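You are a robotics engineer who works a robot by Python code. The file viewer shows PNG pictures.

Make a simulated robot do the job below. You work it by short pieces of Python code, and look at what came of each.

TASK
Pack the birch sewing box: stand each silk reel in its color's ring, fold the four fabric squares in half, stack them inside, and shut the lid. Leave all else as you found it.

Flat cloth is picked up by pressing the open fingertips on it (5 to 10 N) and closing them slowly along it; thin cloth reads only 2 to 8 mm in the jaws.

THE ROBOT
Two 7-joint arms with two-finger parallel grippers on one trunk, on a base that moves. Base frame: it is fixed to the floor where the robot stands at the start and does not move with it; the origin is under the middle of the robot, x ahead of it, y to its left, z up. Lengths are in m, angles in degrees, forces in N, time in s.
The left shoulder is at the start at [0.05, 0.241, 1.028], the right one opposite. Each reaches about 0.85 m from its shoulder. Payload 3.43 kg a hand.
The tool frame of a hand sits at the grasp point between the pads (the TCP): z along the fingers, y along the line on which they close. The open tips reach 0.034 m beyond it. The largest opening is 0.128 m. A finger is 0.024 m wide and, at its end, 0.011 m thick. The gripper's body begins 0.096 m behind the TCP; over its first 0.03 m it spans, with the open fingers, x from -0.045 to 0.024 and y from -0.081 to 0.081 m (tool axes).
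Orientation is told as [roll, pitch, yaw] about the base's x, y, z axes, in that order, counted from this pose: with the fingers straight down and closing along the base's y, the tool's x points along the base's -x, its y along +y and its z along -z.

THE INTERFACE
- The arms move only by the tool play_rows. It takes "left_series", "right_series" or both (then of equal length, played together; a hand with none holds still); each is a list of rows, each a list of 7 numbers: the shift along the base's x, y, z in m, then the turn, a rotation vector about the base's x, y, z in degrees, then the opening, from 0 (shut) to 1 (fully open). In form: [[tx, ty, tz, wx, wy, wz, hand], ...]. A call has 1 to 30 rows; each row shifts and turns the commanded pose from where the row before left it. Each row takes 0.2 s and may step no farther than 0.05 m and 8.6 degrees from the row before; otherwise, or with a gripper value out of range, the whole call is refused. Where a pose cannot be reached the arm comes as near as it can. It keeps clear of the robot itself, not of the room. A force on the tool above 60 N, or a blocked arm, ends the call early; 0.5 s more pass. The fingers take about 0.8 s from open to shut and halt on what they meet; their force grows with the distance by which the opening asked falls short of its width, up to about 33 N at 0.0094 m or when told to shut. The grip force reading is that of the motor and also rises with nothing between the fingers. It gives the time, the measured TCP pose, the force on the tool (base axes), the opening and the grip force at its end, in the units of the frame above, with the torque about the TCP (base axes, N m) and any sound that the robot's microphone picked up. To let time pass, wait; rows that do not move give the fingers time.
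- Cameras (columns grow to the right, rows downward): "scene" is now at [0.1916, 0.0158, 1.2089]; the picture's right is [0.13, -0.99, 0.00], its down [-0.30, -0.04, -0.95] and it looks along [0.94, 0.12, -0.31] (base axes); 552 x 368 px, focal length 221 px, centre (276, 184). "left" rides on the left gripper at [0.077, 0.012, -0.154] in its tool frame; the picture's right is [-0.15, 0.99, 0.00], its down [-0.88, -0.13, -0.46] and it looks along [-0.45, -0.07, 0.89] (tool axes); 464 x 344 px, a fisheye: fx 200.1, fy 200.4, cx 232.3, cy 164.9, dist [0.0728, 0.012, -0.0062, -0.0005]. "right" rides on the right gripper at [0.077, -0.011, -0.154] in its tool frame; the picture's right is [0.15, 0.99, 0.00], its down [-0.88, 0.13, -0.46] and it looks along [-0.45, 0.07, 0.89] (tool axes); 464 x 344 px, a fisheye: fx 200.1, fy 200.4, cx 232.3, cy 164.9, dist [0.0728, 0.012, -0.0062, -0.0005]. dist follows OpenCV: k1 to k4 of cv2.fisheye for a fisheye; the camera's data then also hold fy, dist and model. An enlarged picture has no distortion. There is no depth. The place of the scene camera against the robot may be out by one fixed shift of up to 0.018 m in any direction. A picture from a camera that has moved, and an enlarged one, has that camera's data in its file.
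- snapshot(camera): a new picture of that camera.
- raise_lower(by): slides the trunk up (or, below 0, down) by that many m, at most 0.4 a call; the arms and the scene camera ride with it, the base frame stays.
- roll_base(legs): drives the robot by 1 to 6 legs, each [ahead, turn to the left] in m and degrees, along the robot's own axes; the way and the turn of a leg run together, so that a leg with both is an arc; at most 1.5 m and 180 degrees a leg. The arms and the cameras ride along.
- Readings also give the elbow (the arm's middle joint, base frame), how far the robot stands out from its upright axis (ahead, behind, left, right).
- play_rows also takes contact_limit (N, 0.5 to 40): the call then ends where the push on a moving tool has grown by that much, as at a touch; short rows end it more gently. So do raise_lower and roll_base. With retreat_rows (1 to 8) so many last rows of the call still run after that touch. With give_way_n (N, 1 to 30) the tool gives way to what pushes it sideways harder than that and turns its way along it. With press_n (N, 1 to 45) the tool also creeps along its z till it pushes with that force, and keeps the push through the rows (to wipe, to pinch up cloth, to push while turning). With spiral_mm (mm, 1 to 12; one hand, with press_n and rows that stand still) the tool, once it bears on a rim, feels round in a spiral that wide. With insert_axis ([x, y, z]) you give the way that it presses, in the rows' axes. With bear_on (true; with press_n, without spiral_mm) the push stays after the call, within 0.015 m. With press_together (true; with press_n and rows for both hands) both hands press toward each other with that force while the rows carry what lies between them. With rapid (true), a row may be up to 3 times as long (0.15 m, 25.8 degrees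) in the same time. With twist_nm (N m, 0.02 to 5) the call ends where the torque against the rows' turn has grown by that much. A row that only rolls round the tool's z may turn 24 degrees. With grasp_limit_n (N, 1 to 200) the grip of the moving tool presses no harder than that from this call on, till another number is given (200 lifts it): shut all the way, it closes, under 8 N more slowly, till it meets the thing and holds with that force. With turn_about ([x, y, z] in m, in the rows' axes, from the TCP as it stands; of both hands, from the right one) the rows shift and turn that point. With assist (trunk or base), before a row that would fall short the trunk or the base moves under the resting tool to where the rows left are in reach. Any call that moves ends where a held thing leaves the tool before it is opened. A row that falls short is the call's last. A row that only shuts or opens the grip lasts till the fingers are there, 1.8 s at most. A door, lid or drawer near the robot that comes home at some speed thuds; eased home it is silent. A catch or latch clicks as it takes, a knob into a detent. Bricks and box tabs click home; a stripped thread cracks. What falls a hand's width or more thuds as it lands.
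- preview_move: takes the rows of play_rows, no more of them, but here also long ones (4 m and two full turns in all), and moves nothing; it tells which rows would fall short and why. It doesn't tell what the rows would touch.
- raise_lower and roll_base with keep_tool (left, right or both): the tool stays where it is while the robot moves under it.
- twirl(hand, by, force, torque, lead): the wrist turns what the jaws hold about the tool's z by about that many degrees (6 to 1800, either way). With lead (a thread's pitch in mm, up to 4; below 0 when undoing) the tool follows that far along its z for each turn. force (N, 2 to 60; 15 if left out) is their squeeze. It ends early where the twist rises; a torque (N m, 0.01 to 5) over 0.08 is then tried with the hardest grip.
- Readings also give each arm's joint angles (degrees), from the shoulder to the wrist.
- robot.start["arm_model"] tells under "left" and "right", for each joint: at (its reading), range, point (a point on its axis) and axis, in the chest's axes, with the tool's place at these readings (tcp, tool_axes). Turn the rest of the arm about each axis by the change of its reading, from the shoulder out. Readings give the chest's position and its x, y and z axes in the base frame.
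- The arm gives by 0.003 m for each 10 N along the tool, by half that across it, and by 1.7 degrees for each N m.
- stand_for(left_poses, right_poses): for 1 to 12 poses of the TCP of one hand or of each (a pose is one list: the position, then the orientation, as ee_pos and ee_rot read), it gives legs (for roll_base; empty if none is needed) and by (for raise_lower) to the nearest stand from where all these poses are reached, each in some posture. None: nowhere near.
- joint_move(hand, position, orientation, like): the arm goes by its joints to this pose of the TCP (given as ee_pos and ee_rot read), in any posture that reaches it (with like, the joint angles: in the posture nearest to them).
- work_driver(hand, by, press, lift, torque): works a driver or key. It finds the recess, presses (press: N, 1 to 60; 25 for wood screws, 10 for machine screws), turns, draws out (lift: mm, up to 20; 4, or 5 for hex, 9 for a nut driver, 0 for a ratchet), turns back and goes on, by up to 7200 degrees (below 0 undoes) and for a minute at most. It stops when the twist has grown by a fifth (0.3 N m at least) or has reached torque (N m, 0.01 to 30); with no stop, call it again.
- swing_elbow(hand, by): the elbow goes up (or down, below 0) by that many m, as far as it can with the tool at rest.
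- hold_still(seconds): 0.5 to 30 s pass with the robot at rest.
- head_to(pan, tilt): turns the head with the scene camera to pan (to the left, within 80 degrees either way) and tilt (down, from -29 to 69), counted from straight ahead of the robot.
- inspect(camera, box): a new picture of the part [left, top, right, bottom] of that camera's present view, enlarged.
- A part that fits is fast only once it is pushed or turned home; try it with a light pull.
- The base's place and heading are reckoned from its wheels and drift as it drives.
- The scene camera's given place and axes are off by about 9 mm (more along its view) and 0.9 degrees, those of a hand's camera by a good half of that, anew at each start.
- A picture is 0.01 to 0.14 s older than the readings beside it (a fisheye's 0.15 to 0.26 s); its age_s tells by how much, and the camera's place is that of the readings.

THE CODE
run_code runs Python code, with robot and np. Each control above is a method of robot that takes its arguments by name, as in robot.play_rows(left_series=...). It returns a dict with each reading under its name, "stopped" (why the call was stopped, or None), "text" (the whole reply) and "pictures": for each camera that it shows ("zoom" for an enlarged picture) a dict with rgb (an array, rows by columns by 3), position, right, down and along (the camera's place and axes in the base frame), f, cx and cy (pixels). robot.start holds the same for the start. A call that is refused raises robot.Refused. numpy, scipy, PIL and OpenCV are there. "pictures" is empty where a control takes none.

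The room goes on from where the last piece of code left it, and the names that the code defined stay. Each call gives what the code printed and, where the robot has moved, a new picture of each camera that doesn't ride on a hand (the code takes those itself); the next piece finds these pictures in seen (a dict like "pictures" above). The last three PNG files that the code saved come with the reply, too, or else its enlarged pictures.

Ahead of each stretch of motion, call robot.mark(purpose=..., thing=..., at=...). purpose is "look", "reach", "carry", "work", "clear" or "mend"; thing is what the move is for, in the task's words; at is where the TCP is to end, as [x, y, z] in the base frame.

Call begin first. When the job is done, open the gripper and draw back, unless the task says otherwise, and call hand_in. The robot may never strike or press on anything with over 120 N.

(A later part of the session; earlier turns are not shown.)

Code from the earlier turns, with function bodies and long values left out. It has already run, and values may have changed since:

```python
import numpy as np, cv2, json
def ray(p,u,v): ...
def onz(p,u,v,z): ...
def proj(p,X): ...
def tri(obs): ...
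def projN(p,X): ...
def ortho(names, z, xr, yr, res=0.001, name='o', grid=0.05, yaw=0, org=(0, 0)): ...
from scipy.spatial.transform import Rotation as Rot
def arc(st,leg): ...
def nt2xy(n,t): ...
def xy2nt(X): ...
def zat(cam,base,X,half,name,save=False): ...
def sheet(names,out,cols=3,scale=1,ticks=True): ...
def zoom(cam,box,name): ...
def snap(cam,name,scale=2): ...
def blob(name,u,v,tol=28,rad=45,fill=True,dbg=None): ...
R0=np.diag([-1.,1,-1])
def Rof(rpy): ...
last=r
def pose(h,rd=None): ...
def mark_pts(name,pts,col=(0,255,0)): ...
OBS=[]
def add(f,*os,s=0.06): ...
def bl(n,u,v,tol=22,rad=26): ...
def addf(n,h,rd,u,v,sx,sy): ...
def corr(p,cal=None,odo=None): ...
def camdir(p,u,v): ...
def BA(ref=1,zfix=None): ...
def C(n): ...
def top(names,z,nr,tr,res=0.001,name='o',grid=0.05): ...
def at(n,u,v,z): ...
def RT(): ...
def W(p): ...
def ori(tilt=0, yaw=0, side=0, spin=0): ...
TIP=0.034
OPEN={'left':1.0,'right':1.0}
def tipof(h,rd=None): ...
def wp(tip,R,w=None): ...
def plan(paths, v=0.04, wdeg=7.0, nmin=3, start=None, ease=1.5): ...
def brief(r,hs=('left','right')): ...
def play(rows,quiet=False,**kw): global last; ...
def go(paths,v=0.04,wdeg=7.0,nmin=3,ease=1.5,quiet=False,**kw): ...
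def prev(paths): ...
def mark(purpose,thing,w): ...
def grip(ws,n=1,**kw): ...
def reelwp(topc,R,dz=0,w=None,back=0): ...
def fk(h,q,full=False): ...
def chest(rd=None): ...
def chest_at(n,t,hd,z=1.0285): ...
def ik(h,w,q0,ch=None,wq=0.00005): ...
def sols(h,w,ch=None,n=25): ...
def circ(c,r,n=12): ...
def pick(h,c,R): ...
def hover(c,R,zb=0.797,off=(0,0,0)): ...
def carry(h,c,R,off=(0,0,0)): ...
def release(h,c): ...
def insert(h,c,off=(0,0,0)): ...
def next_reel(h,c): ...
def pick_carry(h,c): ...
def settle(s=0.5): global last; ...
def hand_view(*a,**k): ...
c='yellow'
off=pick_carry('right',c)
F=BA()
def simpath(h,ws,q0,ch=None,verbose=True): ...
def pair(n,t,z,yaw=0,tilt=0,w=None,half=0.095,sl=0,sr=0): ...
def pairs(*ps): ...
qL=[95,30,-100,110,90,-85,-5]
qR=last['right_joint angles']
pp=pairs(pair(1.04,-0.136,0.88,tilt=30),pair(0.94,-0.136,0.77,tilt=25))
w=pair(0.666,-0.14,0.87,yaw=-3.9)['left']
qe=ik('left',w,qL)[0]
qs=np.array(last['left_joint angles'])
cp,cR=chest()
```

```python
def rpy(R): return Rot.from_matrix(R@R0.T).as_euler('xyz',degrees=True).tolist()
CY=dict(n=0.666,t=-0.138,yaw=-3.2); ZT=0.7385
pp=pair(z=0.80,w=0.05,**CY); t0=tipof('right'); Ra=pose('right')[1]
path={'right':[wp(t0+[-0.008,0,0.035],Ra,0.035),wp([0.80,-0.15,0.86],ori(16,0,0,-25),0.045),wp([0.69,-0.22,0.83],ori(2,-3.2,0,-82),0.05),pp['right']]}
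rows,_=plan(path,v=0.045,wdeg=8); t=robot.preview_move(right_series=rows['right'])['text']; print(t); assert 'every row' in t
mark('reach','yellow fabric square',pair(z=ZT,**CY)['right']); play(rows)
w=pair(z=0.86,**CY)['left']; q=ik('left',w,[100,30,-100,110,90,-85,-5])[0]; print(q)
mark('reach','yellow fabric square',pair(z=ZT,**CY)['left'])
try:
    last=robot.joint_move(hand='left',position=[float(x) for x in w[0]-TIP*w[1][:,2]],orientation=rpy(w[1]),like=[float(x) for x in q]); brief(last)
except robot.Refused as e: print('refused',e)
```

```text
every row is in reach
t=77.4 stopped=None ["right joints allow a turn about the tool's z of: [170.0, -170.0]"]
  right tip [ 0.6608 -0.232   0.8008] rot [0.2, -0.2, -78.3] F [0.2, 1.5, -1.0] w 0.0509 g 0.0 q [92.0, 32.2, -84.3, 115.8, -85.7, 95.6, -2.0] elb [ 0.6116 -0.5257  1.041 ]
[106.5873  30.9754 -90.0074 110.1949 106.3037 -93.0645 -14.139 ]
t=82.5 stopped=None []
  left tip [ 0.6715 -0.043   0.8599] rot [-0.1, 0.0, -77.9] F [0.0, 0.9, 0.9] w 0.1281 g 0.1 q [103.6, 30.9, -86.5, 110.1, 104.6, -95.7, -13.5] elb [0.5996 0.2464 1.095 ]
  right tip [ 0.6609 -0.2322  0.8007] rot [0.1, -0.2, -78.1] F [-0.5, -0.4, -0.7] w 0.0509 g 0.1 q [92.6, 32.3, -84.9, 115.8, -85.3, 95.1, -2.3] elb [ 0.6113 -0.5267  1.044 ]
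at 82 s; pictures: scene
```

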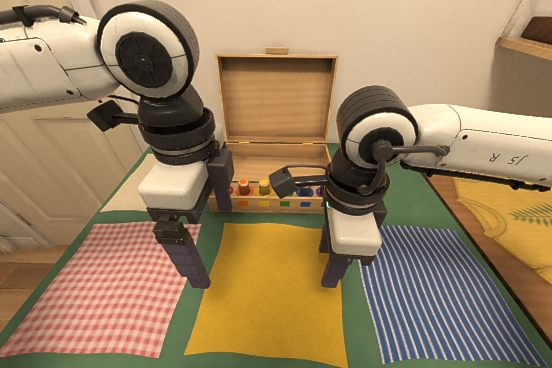

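```python
path=pairs(pair(z=ZT+0.004,w=0.05,**CY)); rows,_=plan(path,v=0.03)
t=robot.preview_move(left_series=rows['left'],right_series=rows['right'])['text']; print(t); assert 'every row' in t
play(rows)
r=grip({'left':0.05,'right':0.05},n=4,press_n=7,grasp_limit_n=200)
snap('left','lp',2); zoom('scene',[160,210,400,368],'sp')
```

```text
every row is in reach
t=84.0 stopped=None ["left joints allow a turn about the tool's z of: [160.0, -180.0]", "right joints allow a turn about the tool's z of: [170.0, -160.0]"]
  left tip [ 0.6714 -0.0431  0.7422] rot [0.3, -0.2, -78.0] F [-0.8, 1.0, 1.0] w 0.05 g 0.0 q [93.7, 31.6, -96.9, 113.7, 90.7, -84.0, -11.9] elb [0.6048 0.2502 1.042 ]
  right tip [ 0.6603 -0.2328  0.7419] rot [0.0, 0.2, -78.1] F [0.1, 1.3, 1.0] w 0.0509 g 0.1 q [86.7, 33.0, -89.3, 116.5, -93.0, 90.1, -2.6] elb [ 0.6093 -0.5303  1.011 ]
t=85.4 stopped=None ["left joints allow a turn about the tool's z of: [160.0, -180.0]", "right joints allow a turn about the tool's z of: [170.0, -170.0]"]
  left tip [ 0.6714 -0.0433  0.7411] rot [0.1, -0.1, -78.0] F [-0.2, 1.6, 8.3] w 0.05 g 0.0 q [93.4, 31.4, -96.9, 113.3, 90.7, -84.1, -12.1] elb [0.6055 0.249  1.041 ]
  right tip [ 0.6603 -0.2327  0.741 ] rot [0.0, 0.1, -78.1] F [0.1, -0.1, 7.5] w 0.0496 g 0.1 q [86.5, 32.9, -89.3, 116.4, -93.1, 90.1, -2.7] elb [ 0.6095 -0.5293  1.011 ]
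at 85 s; pictures: scene, lp.png, sp.png
```

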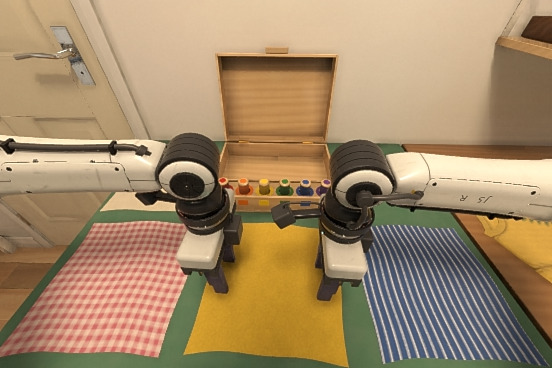

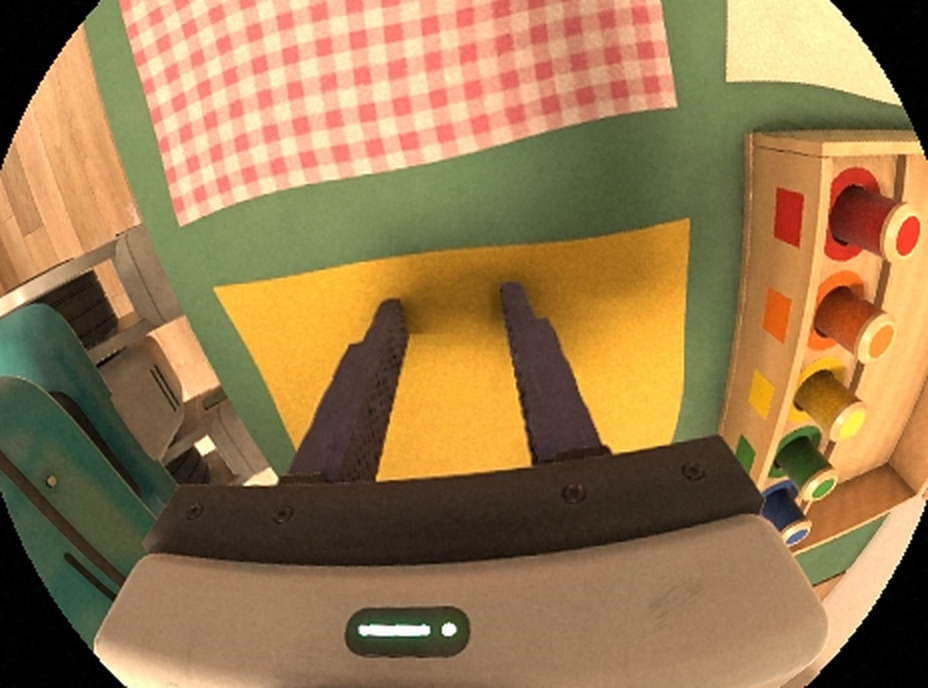

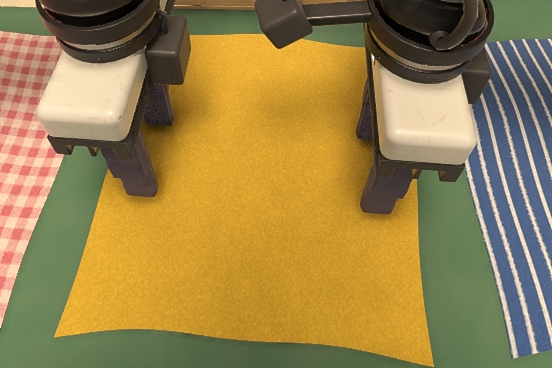

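```python
zoom('left',[0,100,150,300],'body1')
def pinch(w0,n=9,f=7,hs=('left','right')):
    ws=np.r_[np.linspace(w0,0,n+1)[1:],0,0]
    return play({h:[[0,0,0,0,0,0,w/0.128] for w in ws] for h in hs},press_n=f)
mark('work','yellow fabric square',pair(z=0.741,**CY)['left'])
r=pinch(0.05)
snap('left','lp',2); zoom('scene',[160,210,400,368],'sp')
```

```text
t=94.4 stopped=None ["left joints allow a turn about the tool's z of: [160.0, -180.0]", "right joints allow a turn about the tool's z of: [170.0, -170.0]"]
  left tip [ 0.6717 -0.044   0.7411] rot [0.2, -0.2, -78.2] F [-0.2, -1.0, 7.1] w 0.0023 g 8.1 q [93.3, 31.3, -96.8, 113.3, 90.5, -84.1, -12.2] elb [0.6055 0.249  1.041 ]
  right tip [ 0.6612 -0.2325  0.7411] rot [0.1, 0.5, -78.1] F [-0.6, 1.3, 6.0] w 0.0021 g 12.9 q [86.3, 33.2, -89.1, 116.5, -93.3, 89.9, -2.9] elb [ 0.609  -0.5313  1.01  ]
at 94 s; pictures: scene, body1.png, lp.png, sp.png
```

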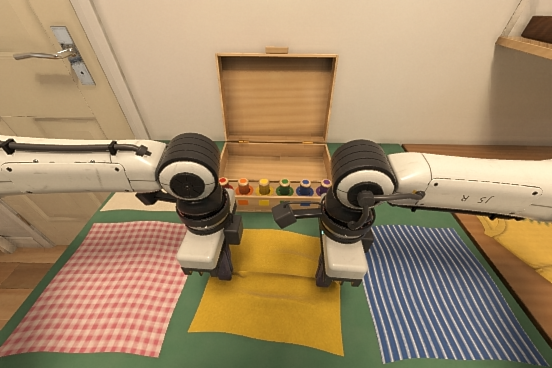

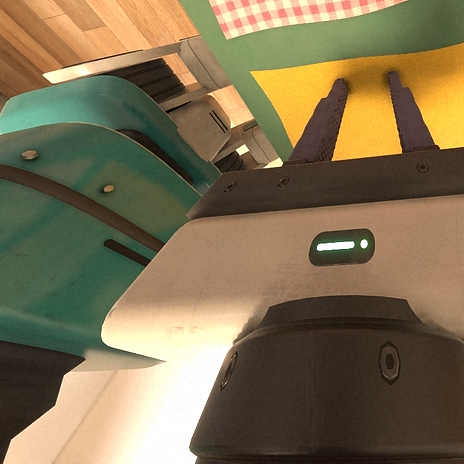

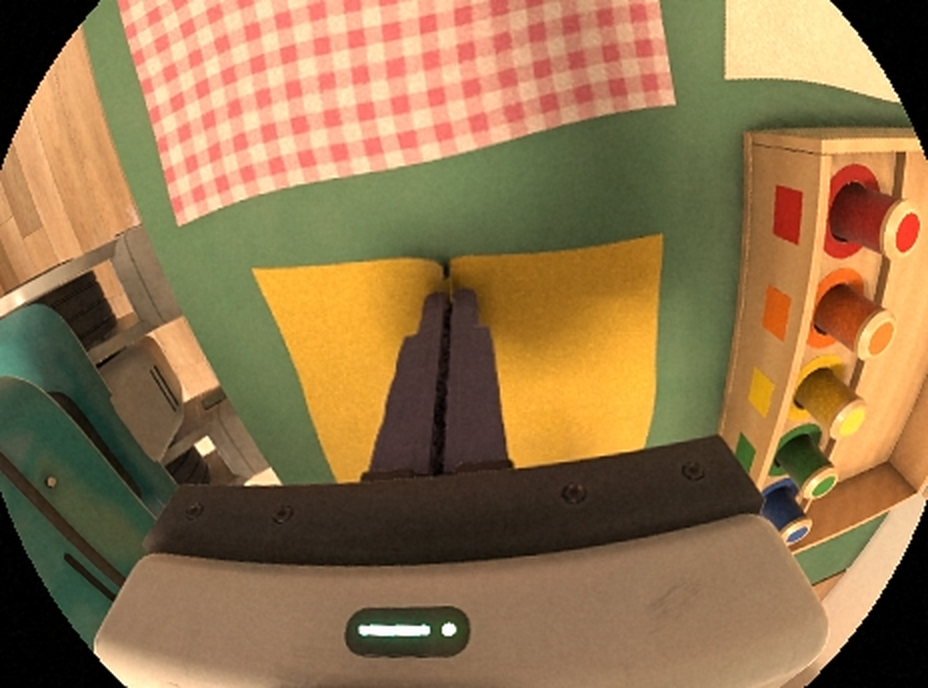

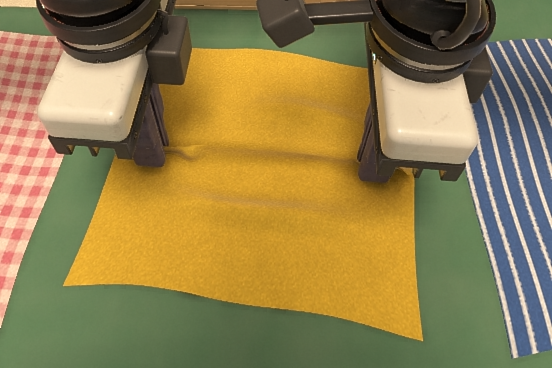

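```python
for nm,(u,v) in dict(nl=(63,286),nr=(423,341),farm=(215,49),farr=(360,66)).items(): print(nm,at('sp',u,v,0.739))
for nm,(u,v) in dict(nl=(252/2,268/2),fl=(663/2,235/2)).items(): print(nm,at('lp',u,v,0.739))
mark('work','yellow fabric square',pair(0.66,-0.138,0.75,tilt=25)['left'])
go(pairs(pair(0.675,-0.138,0.79,yaw=-3.2),pair(0.72,-0.138,0.84,yaw=-2,tilt=5),pair(0.765,-0.138,0.858,yaw=0,tilt=10)),v=0.022)
settle(); snap('left','lp',2); zoom('scene',[160,150,400,310],'sp'); snap('right','rp',2)
```

```text
nl [0.5727 0.0022 0.739 ]
nr [ 0.5449 -0.25    0.739 ]
farm [ 0.781  -0.0885  0.739 ]
farr [ 0.7633 -0.2342  0.739 ]
nl [0.5734 0.0023 0.739 ]
fl [ 0.7839 -0.0238  0.739 ]
t=97.0 stopped=None ["left joints allow a turn about the tool's z of: [150.0, -190.0]", "right joints allow a turn about the tool's z of: [190.0, -150.0]"]
  left tip [ 0.7647 -0.0421  0.8557] rot [10.0, 0.1, -74.6] F [0.4, -1.3, -0.1] w 0.0023 g 8.0 q [103.6, 28.5, -90.0, 100.3, 93.4, -91.2, -18.7] elb [0.6056 0.2344 1.095 ]
  right tip [ 0.7646 -0.233   0.8549] rot [9.5, -0.4, -74.7] F [-1.5, 2.7, -0.4] w 0.0021 g 12.4 q [97.5, 28.6, -82.6, 100.5, -90.7, 97.2, -17.9] elb [ 0.6181 -0.5089  1.068 ]
at 98 s; pictures: scene, lp.png, sp.png, rp.png
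```

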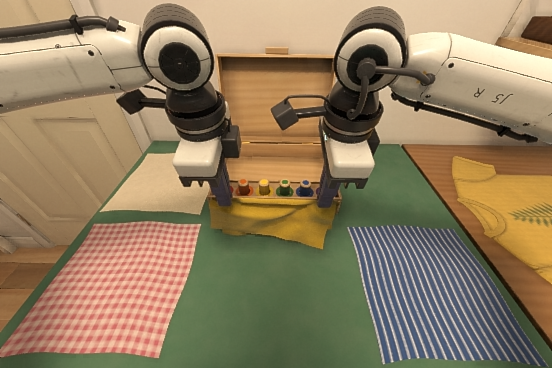

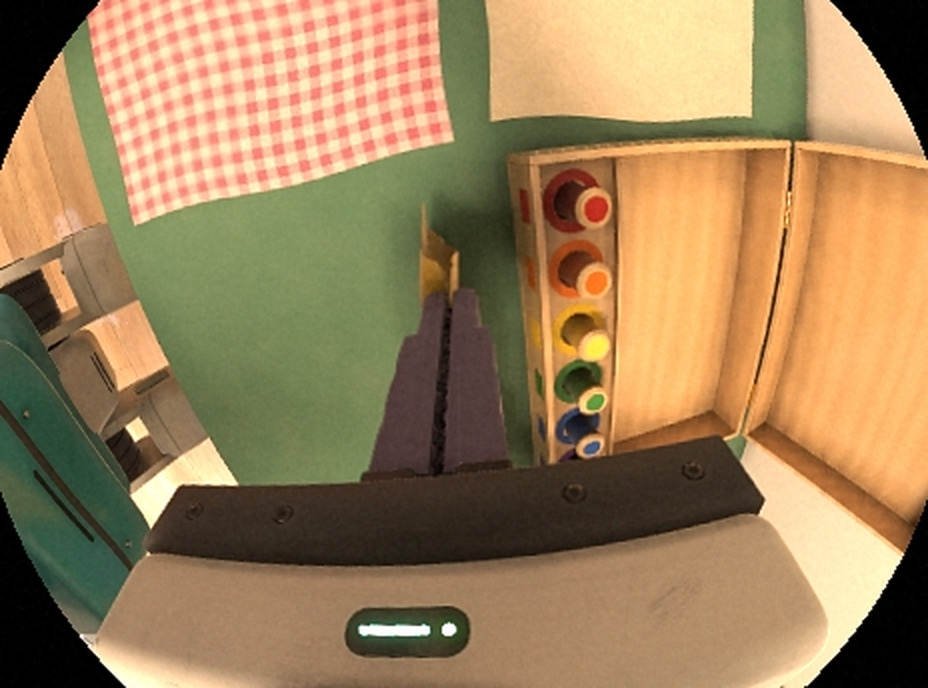

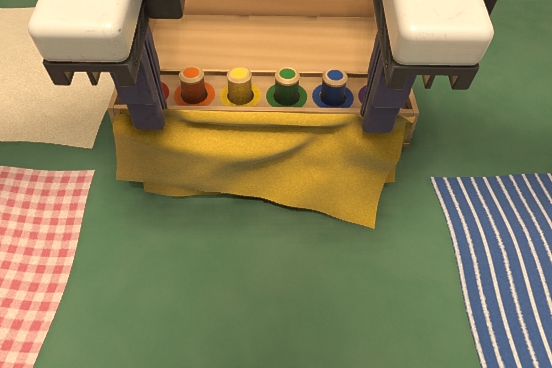

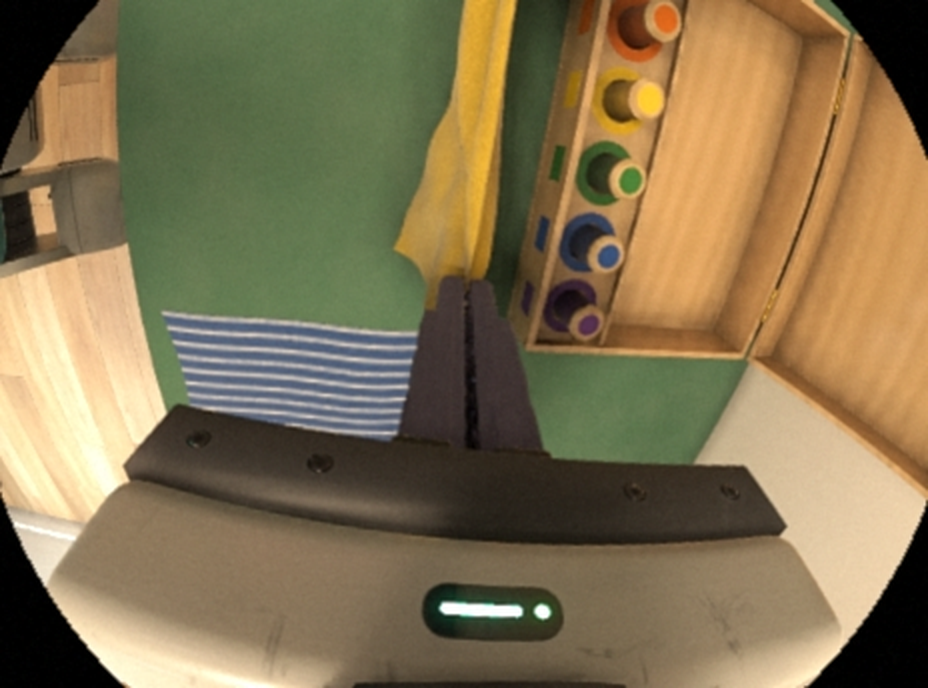

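```python
tt=-0.138
path=pairs(pair(0.782,tt,0.874,tilt=11),pair(0.775,tt,0.858,tilt=12),pair(0.745,tt,0.836,tilt=14),pair(0.70,tt,0.795,tilt=18),pair(0.665,tt,0.762,tilt=22),pair(0.645,tt,0.751,tilt=24))
rows,_=plan(path,v=0.018); t=robot.preview_move(left_series=rows['left'],right_series=rows['right'])['text']; print(t); assert 'every row' in t
play(rows)
settle(); snap('left','lp',2); zoom('scene',[160,190,400,350],'sp'); snap('right','rp',2)
```

```text
every row is in reach
t=101.0 stopped=None ["left joints allow a turn about the tool's z of: [230.0, -170.0]", "right joints allow a turn about the tool's z of: [170.0, -230.0]"]
  left tip [ 0.6447 -0.0434  0.751 ] rot [23.9, -0.1, -74.8] F [-0.6, 0.1, 0.0] w 0.0023 g 7.5 q [95.7, 30.2, -102.8, 139.0, 63.0, -87.7, 20.6] elb [0.608  0.2431 1.052 ]
  right tip [ 0.6447 -0.2329  0.7501] rot [24.1, 0.0, -74.7] F [-0.5, 3.2, 1.7] w 0.0021 g 12.3 q [87.9, 31.4, -96.4, 139.6, -119.7, 94.5, 18.9] elb [ 0.6136 -0.5221  1.017 ]
at 101 s; pictures: scene, lp.png, sp.png, rp.png
```

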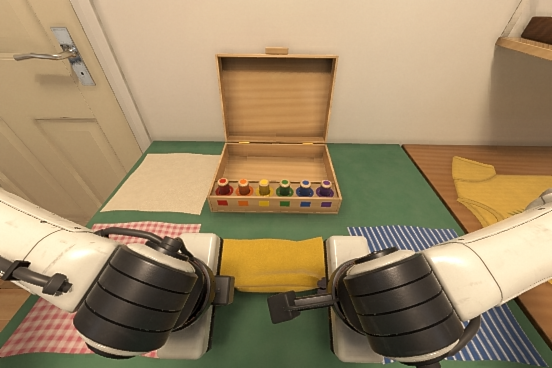

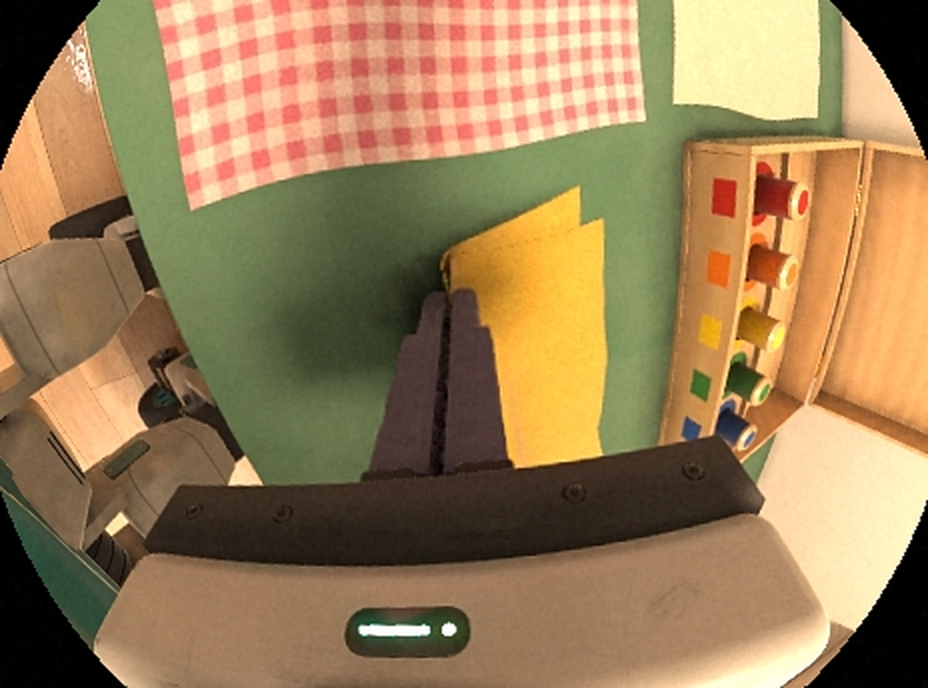

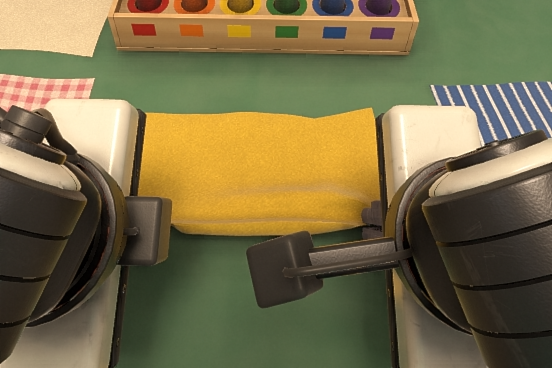

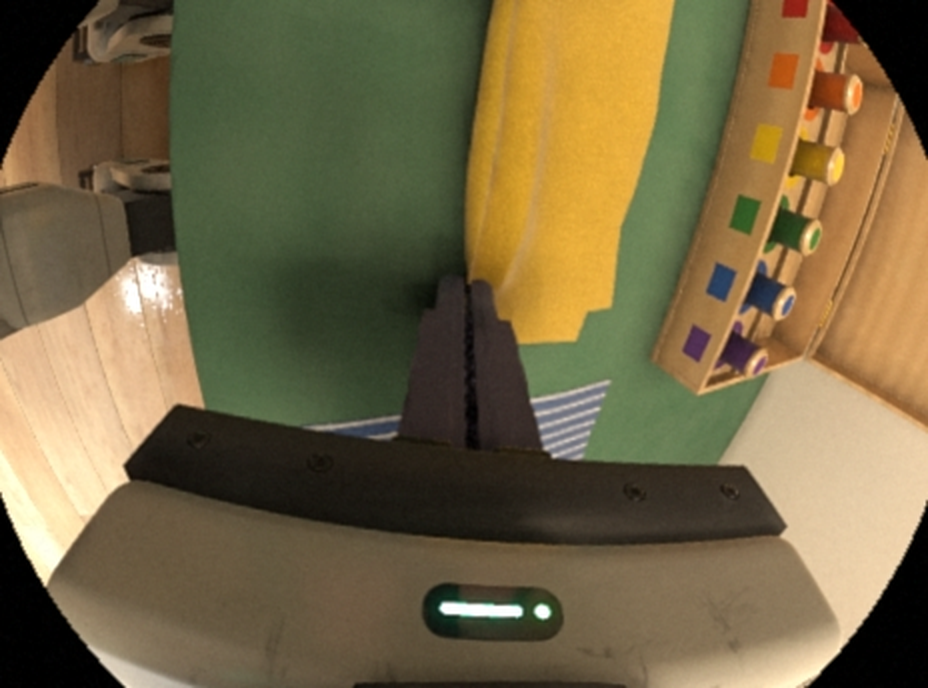

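```python
mark('clear','yellow fabric square',pair(0.64,tt,0.81,tilt=10)['left'])
go(pairs(pair(0.643,tt,0.754,tilt=24,w=0.02)),nmin=3,quiet=True)
go(pairs(pair(0.627,tt,0.757,tilt=21,w=0.024),pair(0.62,tt,0.775,tilt=15,w=0.03),pair(0.63,tt,0.83,tilt=5,w=0.032)),v=0.02)
settle(); snap('left','lp',2); zoom('scene',[170,200,380,340],'sp'); top(['sp'],0.741,(0.56,0.84),(-0.31,0.04),0.0005,'o1',0.05);
```

```text
t=104.2 stopped=None ["left joints allow a turn about the tool's z of: [170.0, -170.0]", "right joints allow a turn about the tool's z of: [170.0, -170.0]"]
  left tip [ 0.6299 -0.0436  0.8302] rot [4.9, -0.4, -74.8] F [0.8, 0.6, -0.2] w 0.0308 g 0.0 q [101.9, 33.4, -87.5, 125.0, 98.4, -91.4, 1.3] elb [0.5945 0.2582 1.086 ]
  right tip [ 0.6292 -0.2329  0.8299] rot [4.8, 0.1, -74.6] F [-0.8, 1.1, -1.6] w 0.0331 g 0.0 q [94.6, 33.1, -80.1, 125.6, -84.4, 98.1, 3.3] elb [ 0.608 -0.531  1.055]
at 105 s; pictures: scene, lp.png, sp.png, o1.png
```

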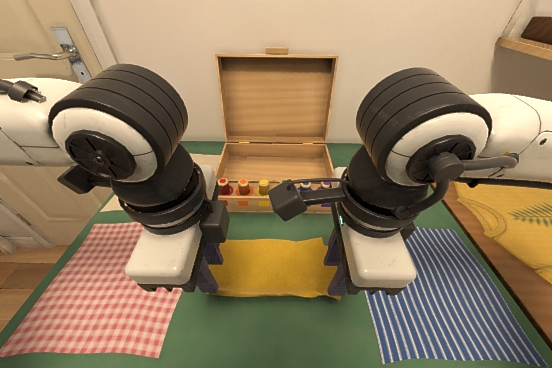

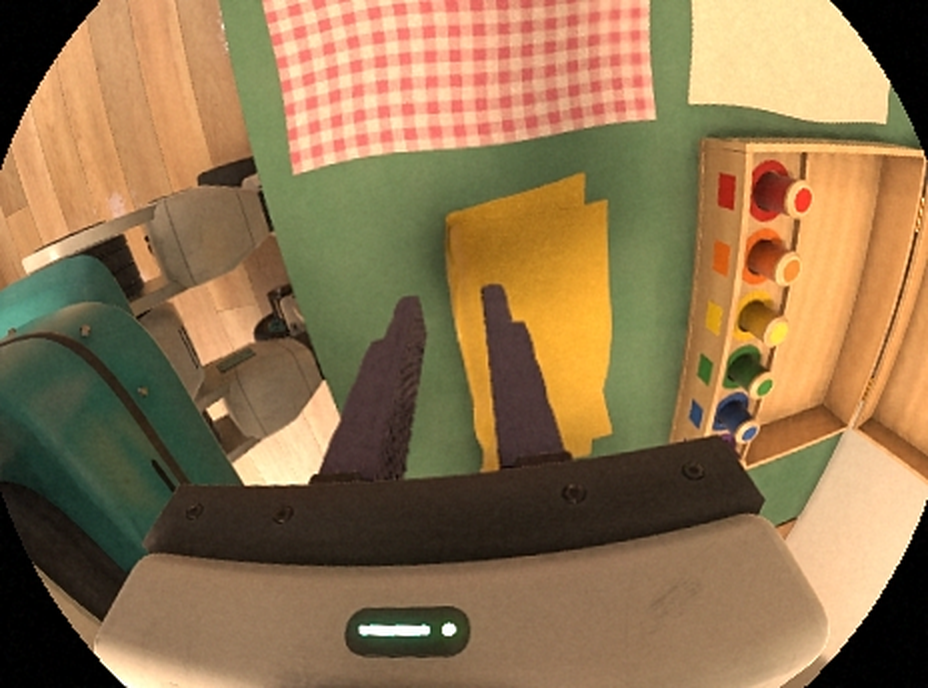

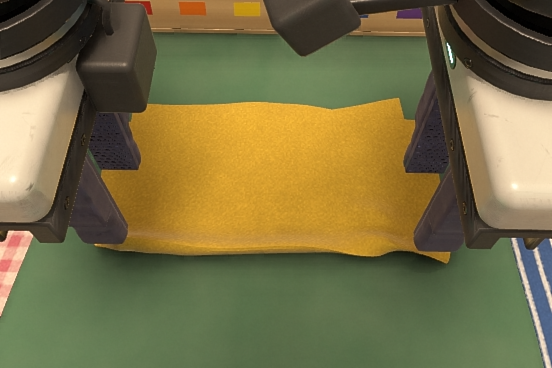

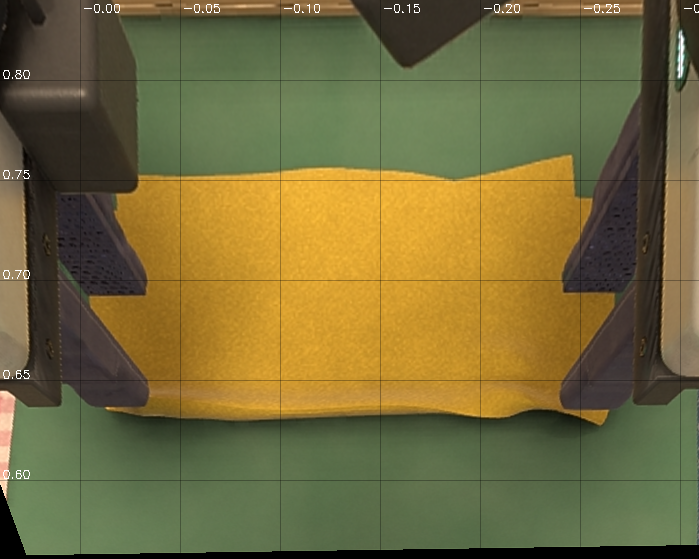

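```python
zoom('left',[200,70,320,190],'lz'); snap('right','rp',2); zoom('right',[170,40,310,180],'rz')
```

```text
at 105 s; pictures: lz.png, rp.png, rz.png
```

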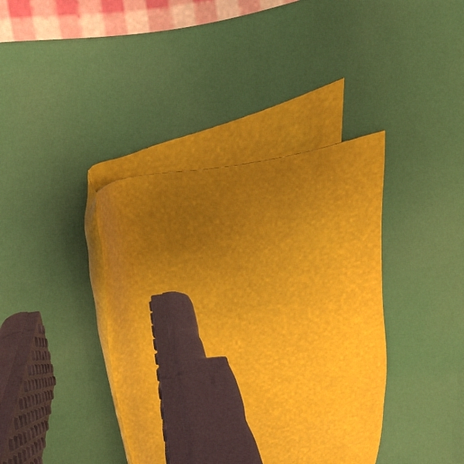

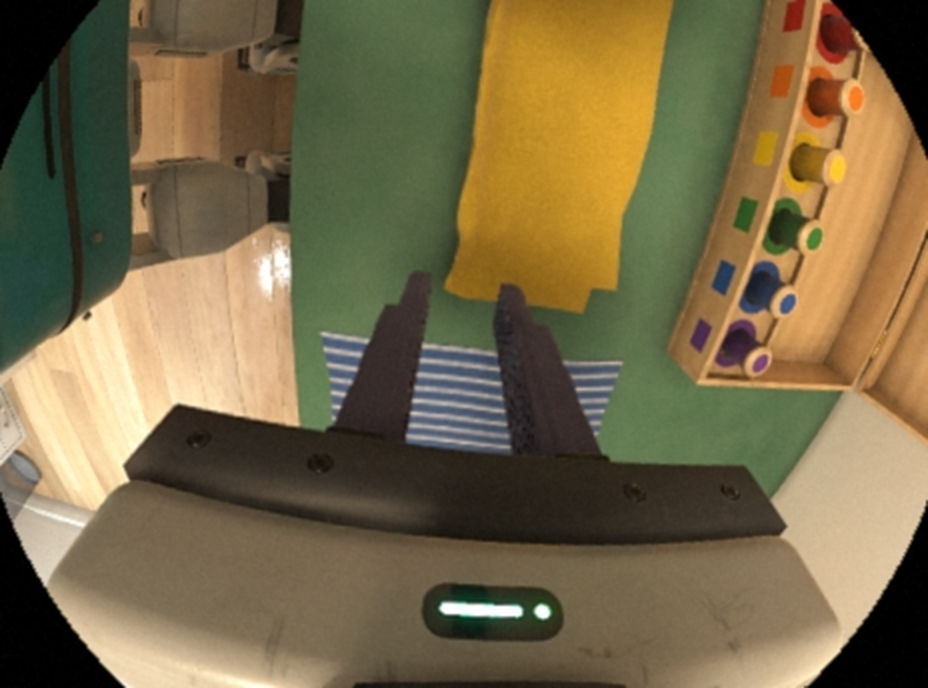

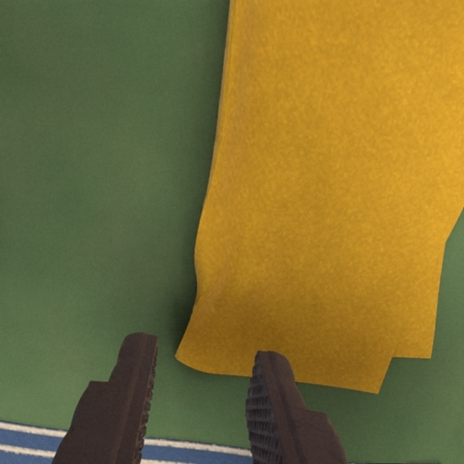

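```python
def T3(*o): X,e=tri([(C(n),u,v) for n,u,v in o]); return xy2nt(X),e
print(T3(('rz',176,357),('sp',449,263))); print(T3(('lz',90,168),('sp',95,245))); print(T3(('rz',431,358),('sp',399,98)))
print('L',at('lz',344,78,.74),at('lz',385,130,.742),'R',at('rz',431,358,.74),at('rz',378,393,.742))
top(['s1'],0.74,(0.50,0.84),(-0.61,-0.26),0.0005,'o1',0.05); top(['r1'],0.74,(0.50,0.84),(-0.61,-0.26),0.0005,'o2',0.05)
for hd in (-12,-18):
    ch=chest_at(0.285,-0.14,hd); print(hd)
    pp=pairs(pair(0.668,-0.437,0.741),pair(0.79,-0.437,0.875,tilt=11),pair(0.66,-0.437,0.75,tilt=24))
    simpath('left',pp['left'],last['left_joint angles'],ch); simpath('right',pp['right'],last['right_joint angles'],ch)
```

```text
(array([ 0.6283, -0.2625,  0.7393]), [0.0001, 0.0001])
(array([ 0.6365, -0.0128,  0.7387]), [0.0, 0.0])
(array([ 0.7608, -0.2457,  0.7433]), [0.0002, 0.0002])
L [0.7359 0.0048 0.74  ] [ 0.7514 -0.0162  0.742 ] R [ 0.7629 -0.2469  0.74  ] [ 0.7391 -0.2694  0.742 ]
-12
   left [ 0.668 -0.342  0.741] err 0.0001 [ 91.  -9. -95.  73.  93. -86.   4.] [ 0.67 -0.04  1.03]
   left [ 0.79  -0.342  0.875] err 0.0001 [105. -12. -91.  52.  93. -93. -14.] [ 0.65 -0.06  1.1 ]
   left [ 0.66  -0.342  0.75 ] err 0.0001 [  97.  -14. -101.   90.   75.  -88.   27.] [ 0.65 -0.07  1.06]
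   right [ 0.668 -0.532  0.741] err 0.0001 [ 85.  59. -87. 103. -93.  89. -58.] [ 0.4  -0.67  1.02]
   right [ 0.79  -0.532  0.875] err 0.0000 [ 98.  45. -82.  81. -91.  95. -66.] [ 0.47 -0.64  1.06]
   right [ 0.66  -0.532  0.75 ] err 0.0001 [  84.   79.  -90.  128. -110.   67.  -49.] [ 0.3  -0.7   1.02]
-18
   left [ 0.668 -0.342  0.741] err 0.0001 [ 91.  -1. -95.  81.  92. -85.   9.] [ 0.69 -0.04  1.03]
   left [ 0.79  -0.342  0.875] err 0.0000 [105.  -2. -91.  62.  93. -94.  -8.] [ 0.68 -0.05  1.11]
   left [ 0.66  -0.342  0.75 ] err 0.0001 [  97.   -8. -101.   95.   75.  -90.   32.] [ 0.68 -0.08  1.06]
   right [ 0.668 -0.532  0.741] err 0.0001 [ 86.  49. -87.  97. -93.  90. -60.] [ 0.4  -0.66  1.01]
   right [ 0.79  -0.532  0.875] err 0.0001 [ 98.  35. -82.  73. -91.  93. -70.] [ 0.46 -0.62  1.07]
   right [ 0.66  -0.532  0.75 ] err 0.0001 [  82.   68.  -88.  122. -110.   68.  -51.] [ 0.3  -0.69  1.01]
at 105 s; pictures: o1.png, o2.png
```

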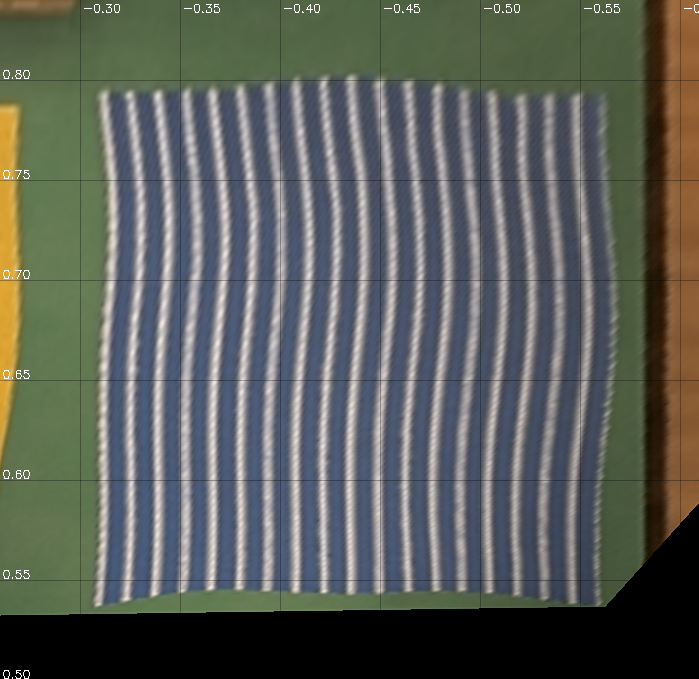

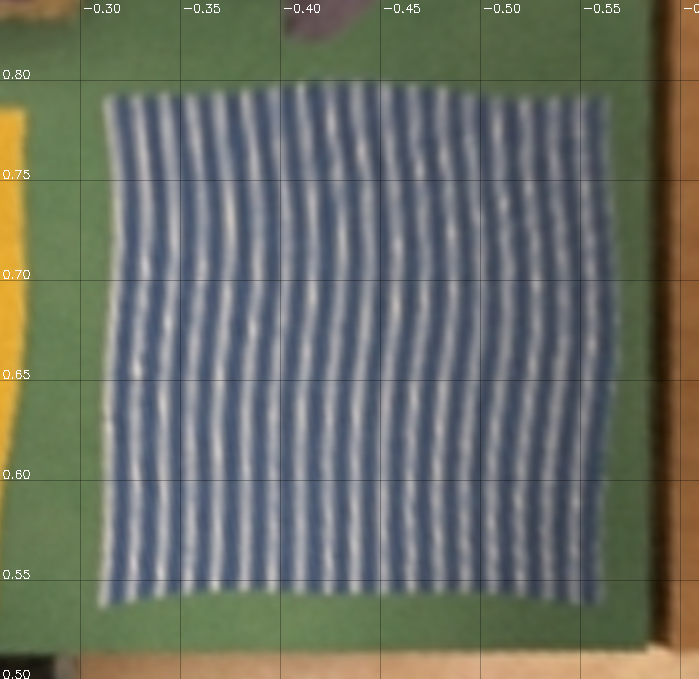

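```python
CB=dict(n=0.6675,t=-0.437,yaw=0)
mark('reach','blue striped fabric square',pair(z=0.741,**CB)['right'])
last=robot.roll_base(legs=[[0.0,-12.0]]); brief(last); print(last['robot x, y, heading']); STAND=2
snap('scene','s2',1); zoom('scene',[290,190,530,350],'sp')
top(['s2','sp'],0.74,(0.50,0.92),(-0.61,-0.2),0.0005,'o1',0.05);
```

```text
t=105.9 stopped=None []
  left tip [ 0.6427 -0.1174  0.8299] rot [5.0, -0.3, -86.8] F [0.1, -0.5, -0.4] w 0.0308 g 0.1 q [101.9, 33.3, -87.5, 125.0, 98.3, -91.5, 1.4] elb [0.6709 0.1846 1.086 ]
  right tip [ 0.6023 -0.3027  0.8297] rot [4.9, 0.1, -86.8] F [-0.9, 1.1, -0.4] w 0.0331 g 0.1 q [94.6, 33.1, -80.1, 125.7, -84.5, 98.0, 3.4] elb [ 0.5195 -0.5898  1.055 ]
[0.3101, -0.0627, 3.5]
at 106 s; pictures: scene, s2.png, sp.png, o1.png
```

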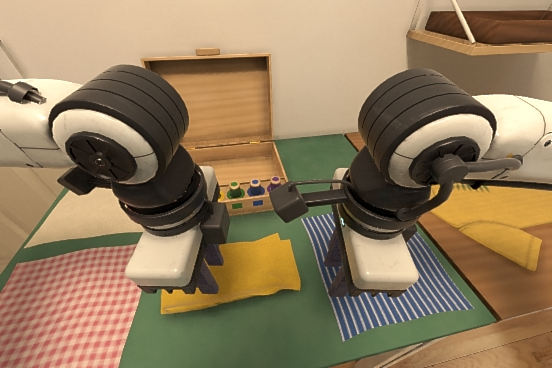

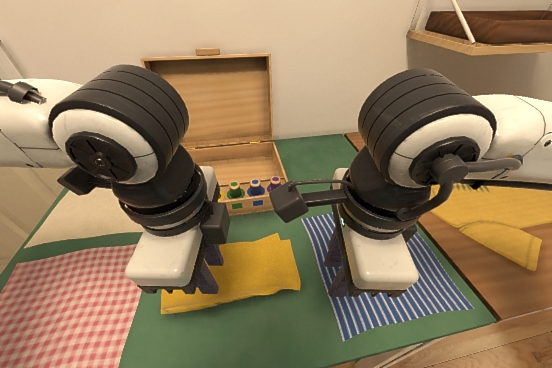

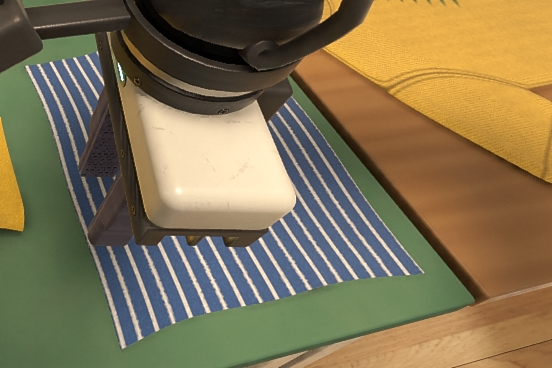

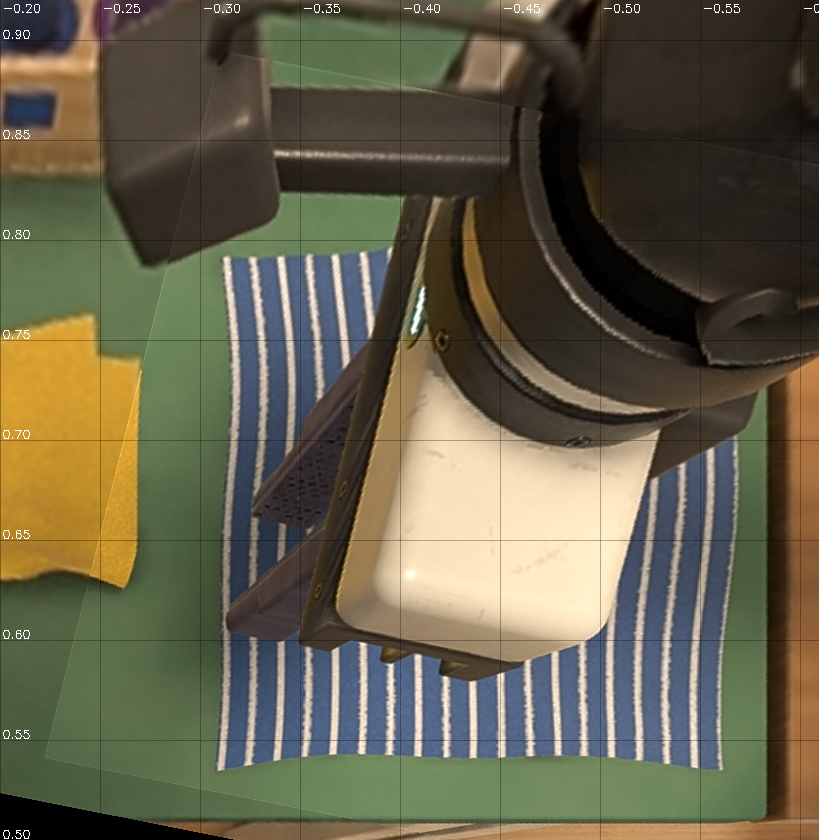

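```python
def gop(path,v=0.04,wdeg=7,**kw):
    rows,_=plan(path,v=v,wdeg=wdeg); t=robot.preview_move(**{h+'_series':rw[:30] for h,rw in rows.items()})['text']
    assert 'every row' in t, t
    return play(rows,**kw)
def lean(h): 
    z=RT().T@pose(h)[1][:,2]; return np.degrees(z[:2]).round(2)
def pinch(w0,n=4,f=9,hs=('left','right')):
    ws=np.r_[np.linspace(w0,0,n+1)[1:],0]
    return play({h:[[0,0,0,0,0,0,w/0.128] for w in ws] for h in hs},press_n=f)
CB=dict(n=0.665,t=-0.438,yaw=0)
gop(pairs(pair(0.663,-0.42,0.795,w=0.032),pair(z=0.765,w=0.032,**CB)),quiet=True); print(lean('left'),lean('right'))
gop(pairs(pair(z=0.7425,w=0.032,**CB)),v=0.015); print(lean('left'),lean('right'))
grip({'left':0.032,'right':0.032},n=3,press_n=9,quiet=True); print(lean('left'),lean('right'))
mark('work','blue striped fabric square',pair(z=0.741,**CB)['right'])
pinch(0.032); print(lean('left'),lean('right'))
snap('left','lp',2); snap('right','rp',2); zoom('scene',[290,190,530,350],'sp'); top(['sp'],0.74,(0.50,0.84),(-0.61,-0.26),0.0005,'o1',0.05);
```

```text
[-0.1  0.2] [0.1 0.1]
t=109.3 stopped=None ["left joints allow a turn about the tool's z of: [170.0, -170.0]", "right joints allow a turn about the tool's z of: [230.0, -110.0]"]
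  left tip [ 0.6649 -0.3429  0.743 ] rot [0.1, 0.1, -74.8] F [-0.5, 0.5, -0.1] w 0.0308 g 0.1 q [90.6, -9.5, -94.8, 72.9, 92.0, -85.6, 3.8] elb [ 0.6638 -0.0436  1.036 ]
  right tip [ 0.6647 -0.533   0.7419] rot [0.1, 0.0, -74.8] F [1.6, 2.2, -0.2] w 0.0331 g 0.0 q [80.7, 60.5, -82.2, 104.2, -94.5, 90.7, -58.1] elb [ 0.3992 -0.6742  1.009 ]
[0.1 0.1] [ 0.1 -0. ]
[ 0.1 -0. ] [-0.  -0.2]
t=112.0 stopped=stopped in row 2 (right hand): the held thing left the tool; the commanded pose is now the measured one ["left joints allow a turn about the tool's z of: [170.0, -170.0]", "right joints allow a turn about the tool's z of: [230.0, -110.0]", 'stopped in row 2 (right hand): the held thing left the tool; the commanded pose is now the measured one']
  left tip [ 0.6635 -0.3432  0.7411] rot [0.0, 0.0, -74.8] F [-0.7, -0.4, 2.3] w 0.0156 g 0.8 q [90.3, -9.6, -94.8, 72.9, 91.7, -85.5, 3.9] elb [ 0.6638 -0.0436  1.034 ]
  right tip [ 0.6652 -0.5327  0.741 ] rot [-0.1, -0.2, -74.8] F [-1.0, 1.0, 2.1] w 0.0146 g 0.1 q [80.6, 60.1, -82.2, 103.9, -94.8, 90.9, -58.0] elb [ 0.4014 -0.6738  1.008 ]
[0. 0.] [-0.1 -0.2]
at 112 s; pictures: scene, rp.png, sp.png, o1.png
```

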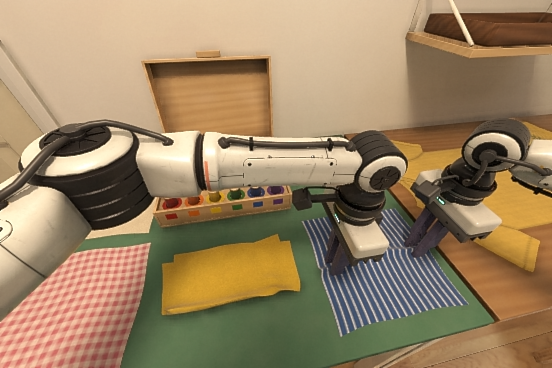

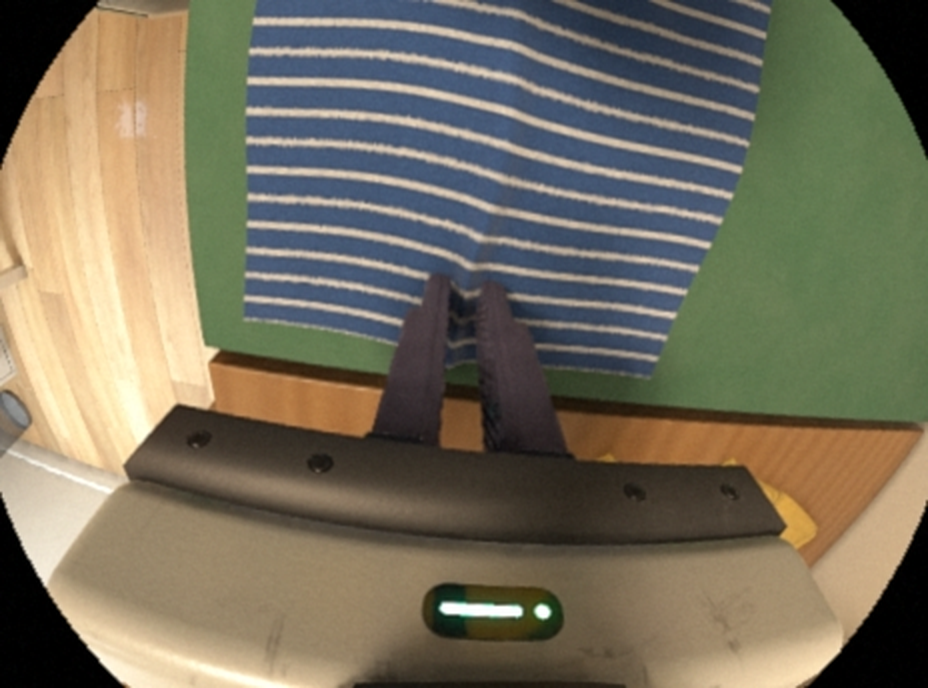

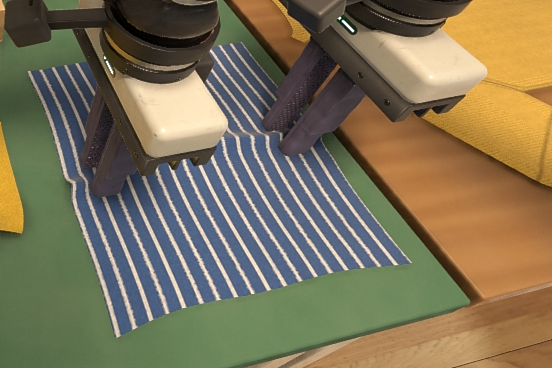

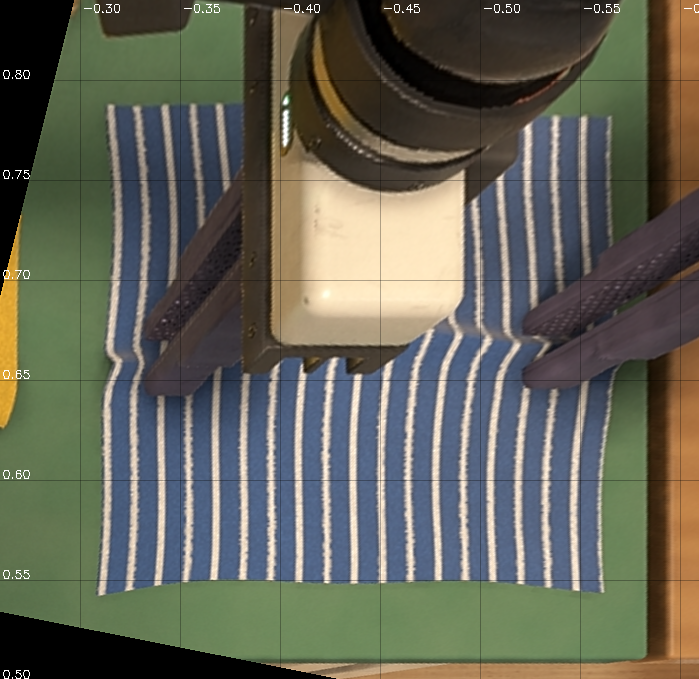

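```python
r=play({h:[[0,0,0,0,0,0,w/0.128] for w in (0.015,0.015,0,0)] for h in ('left','right')},press_n=8); print(lean('left'),lean('right'))
snap('left','lp',2); zoom('scene',[290,190,530,350],'sp'); top(['sp'],0.74,(0.50,0.84),(-0.61,-0.26),0.0005,'o1',0.05);
```

```text
t=118.2 stopped=None ["left joints allow a turn about the tool's z of: [170.0, -170.0]", "right joints allow a turn about the tool's z of: [230.0, -110.0]"]
  left tip [ 0.6639 -0.3437  0.7411] rot [0.0, -0.2, -74.7] F [1.6, -1.7, 8.8] w 0.0076 g 10.4 q [90.0, -9.5, -94.6, 72.8, 91.4, -85.5, 3.9] elb [ 0.6638 -0.0436  1.033 ]
  right tip [ 0.6649 -0.5323  0.741 ] rot [0.2, -0.2, -74.8] F [-0.9, 3.0, 7.6] w 0.0021 g 7.0 q [80.4, 60.3, -82.2, 104.1, -94.9, 90.7, -58.0] elb [ 0.4001 -0.6745  1.008 ]
[ 0.  -0.2] [ 0.2 -0.2]
at 118 s; pictures: scene, lp.png, sp.png, o1.png
```

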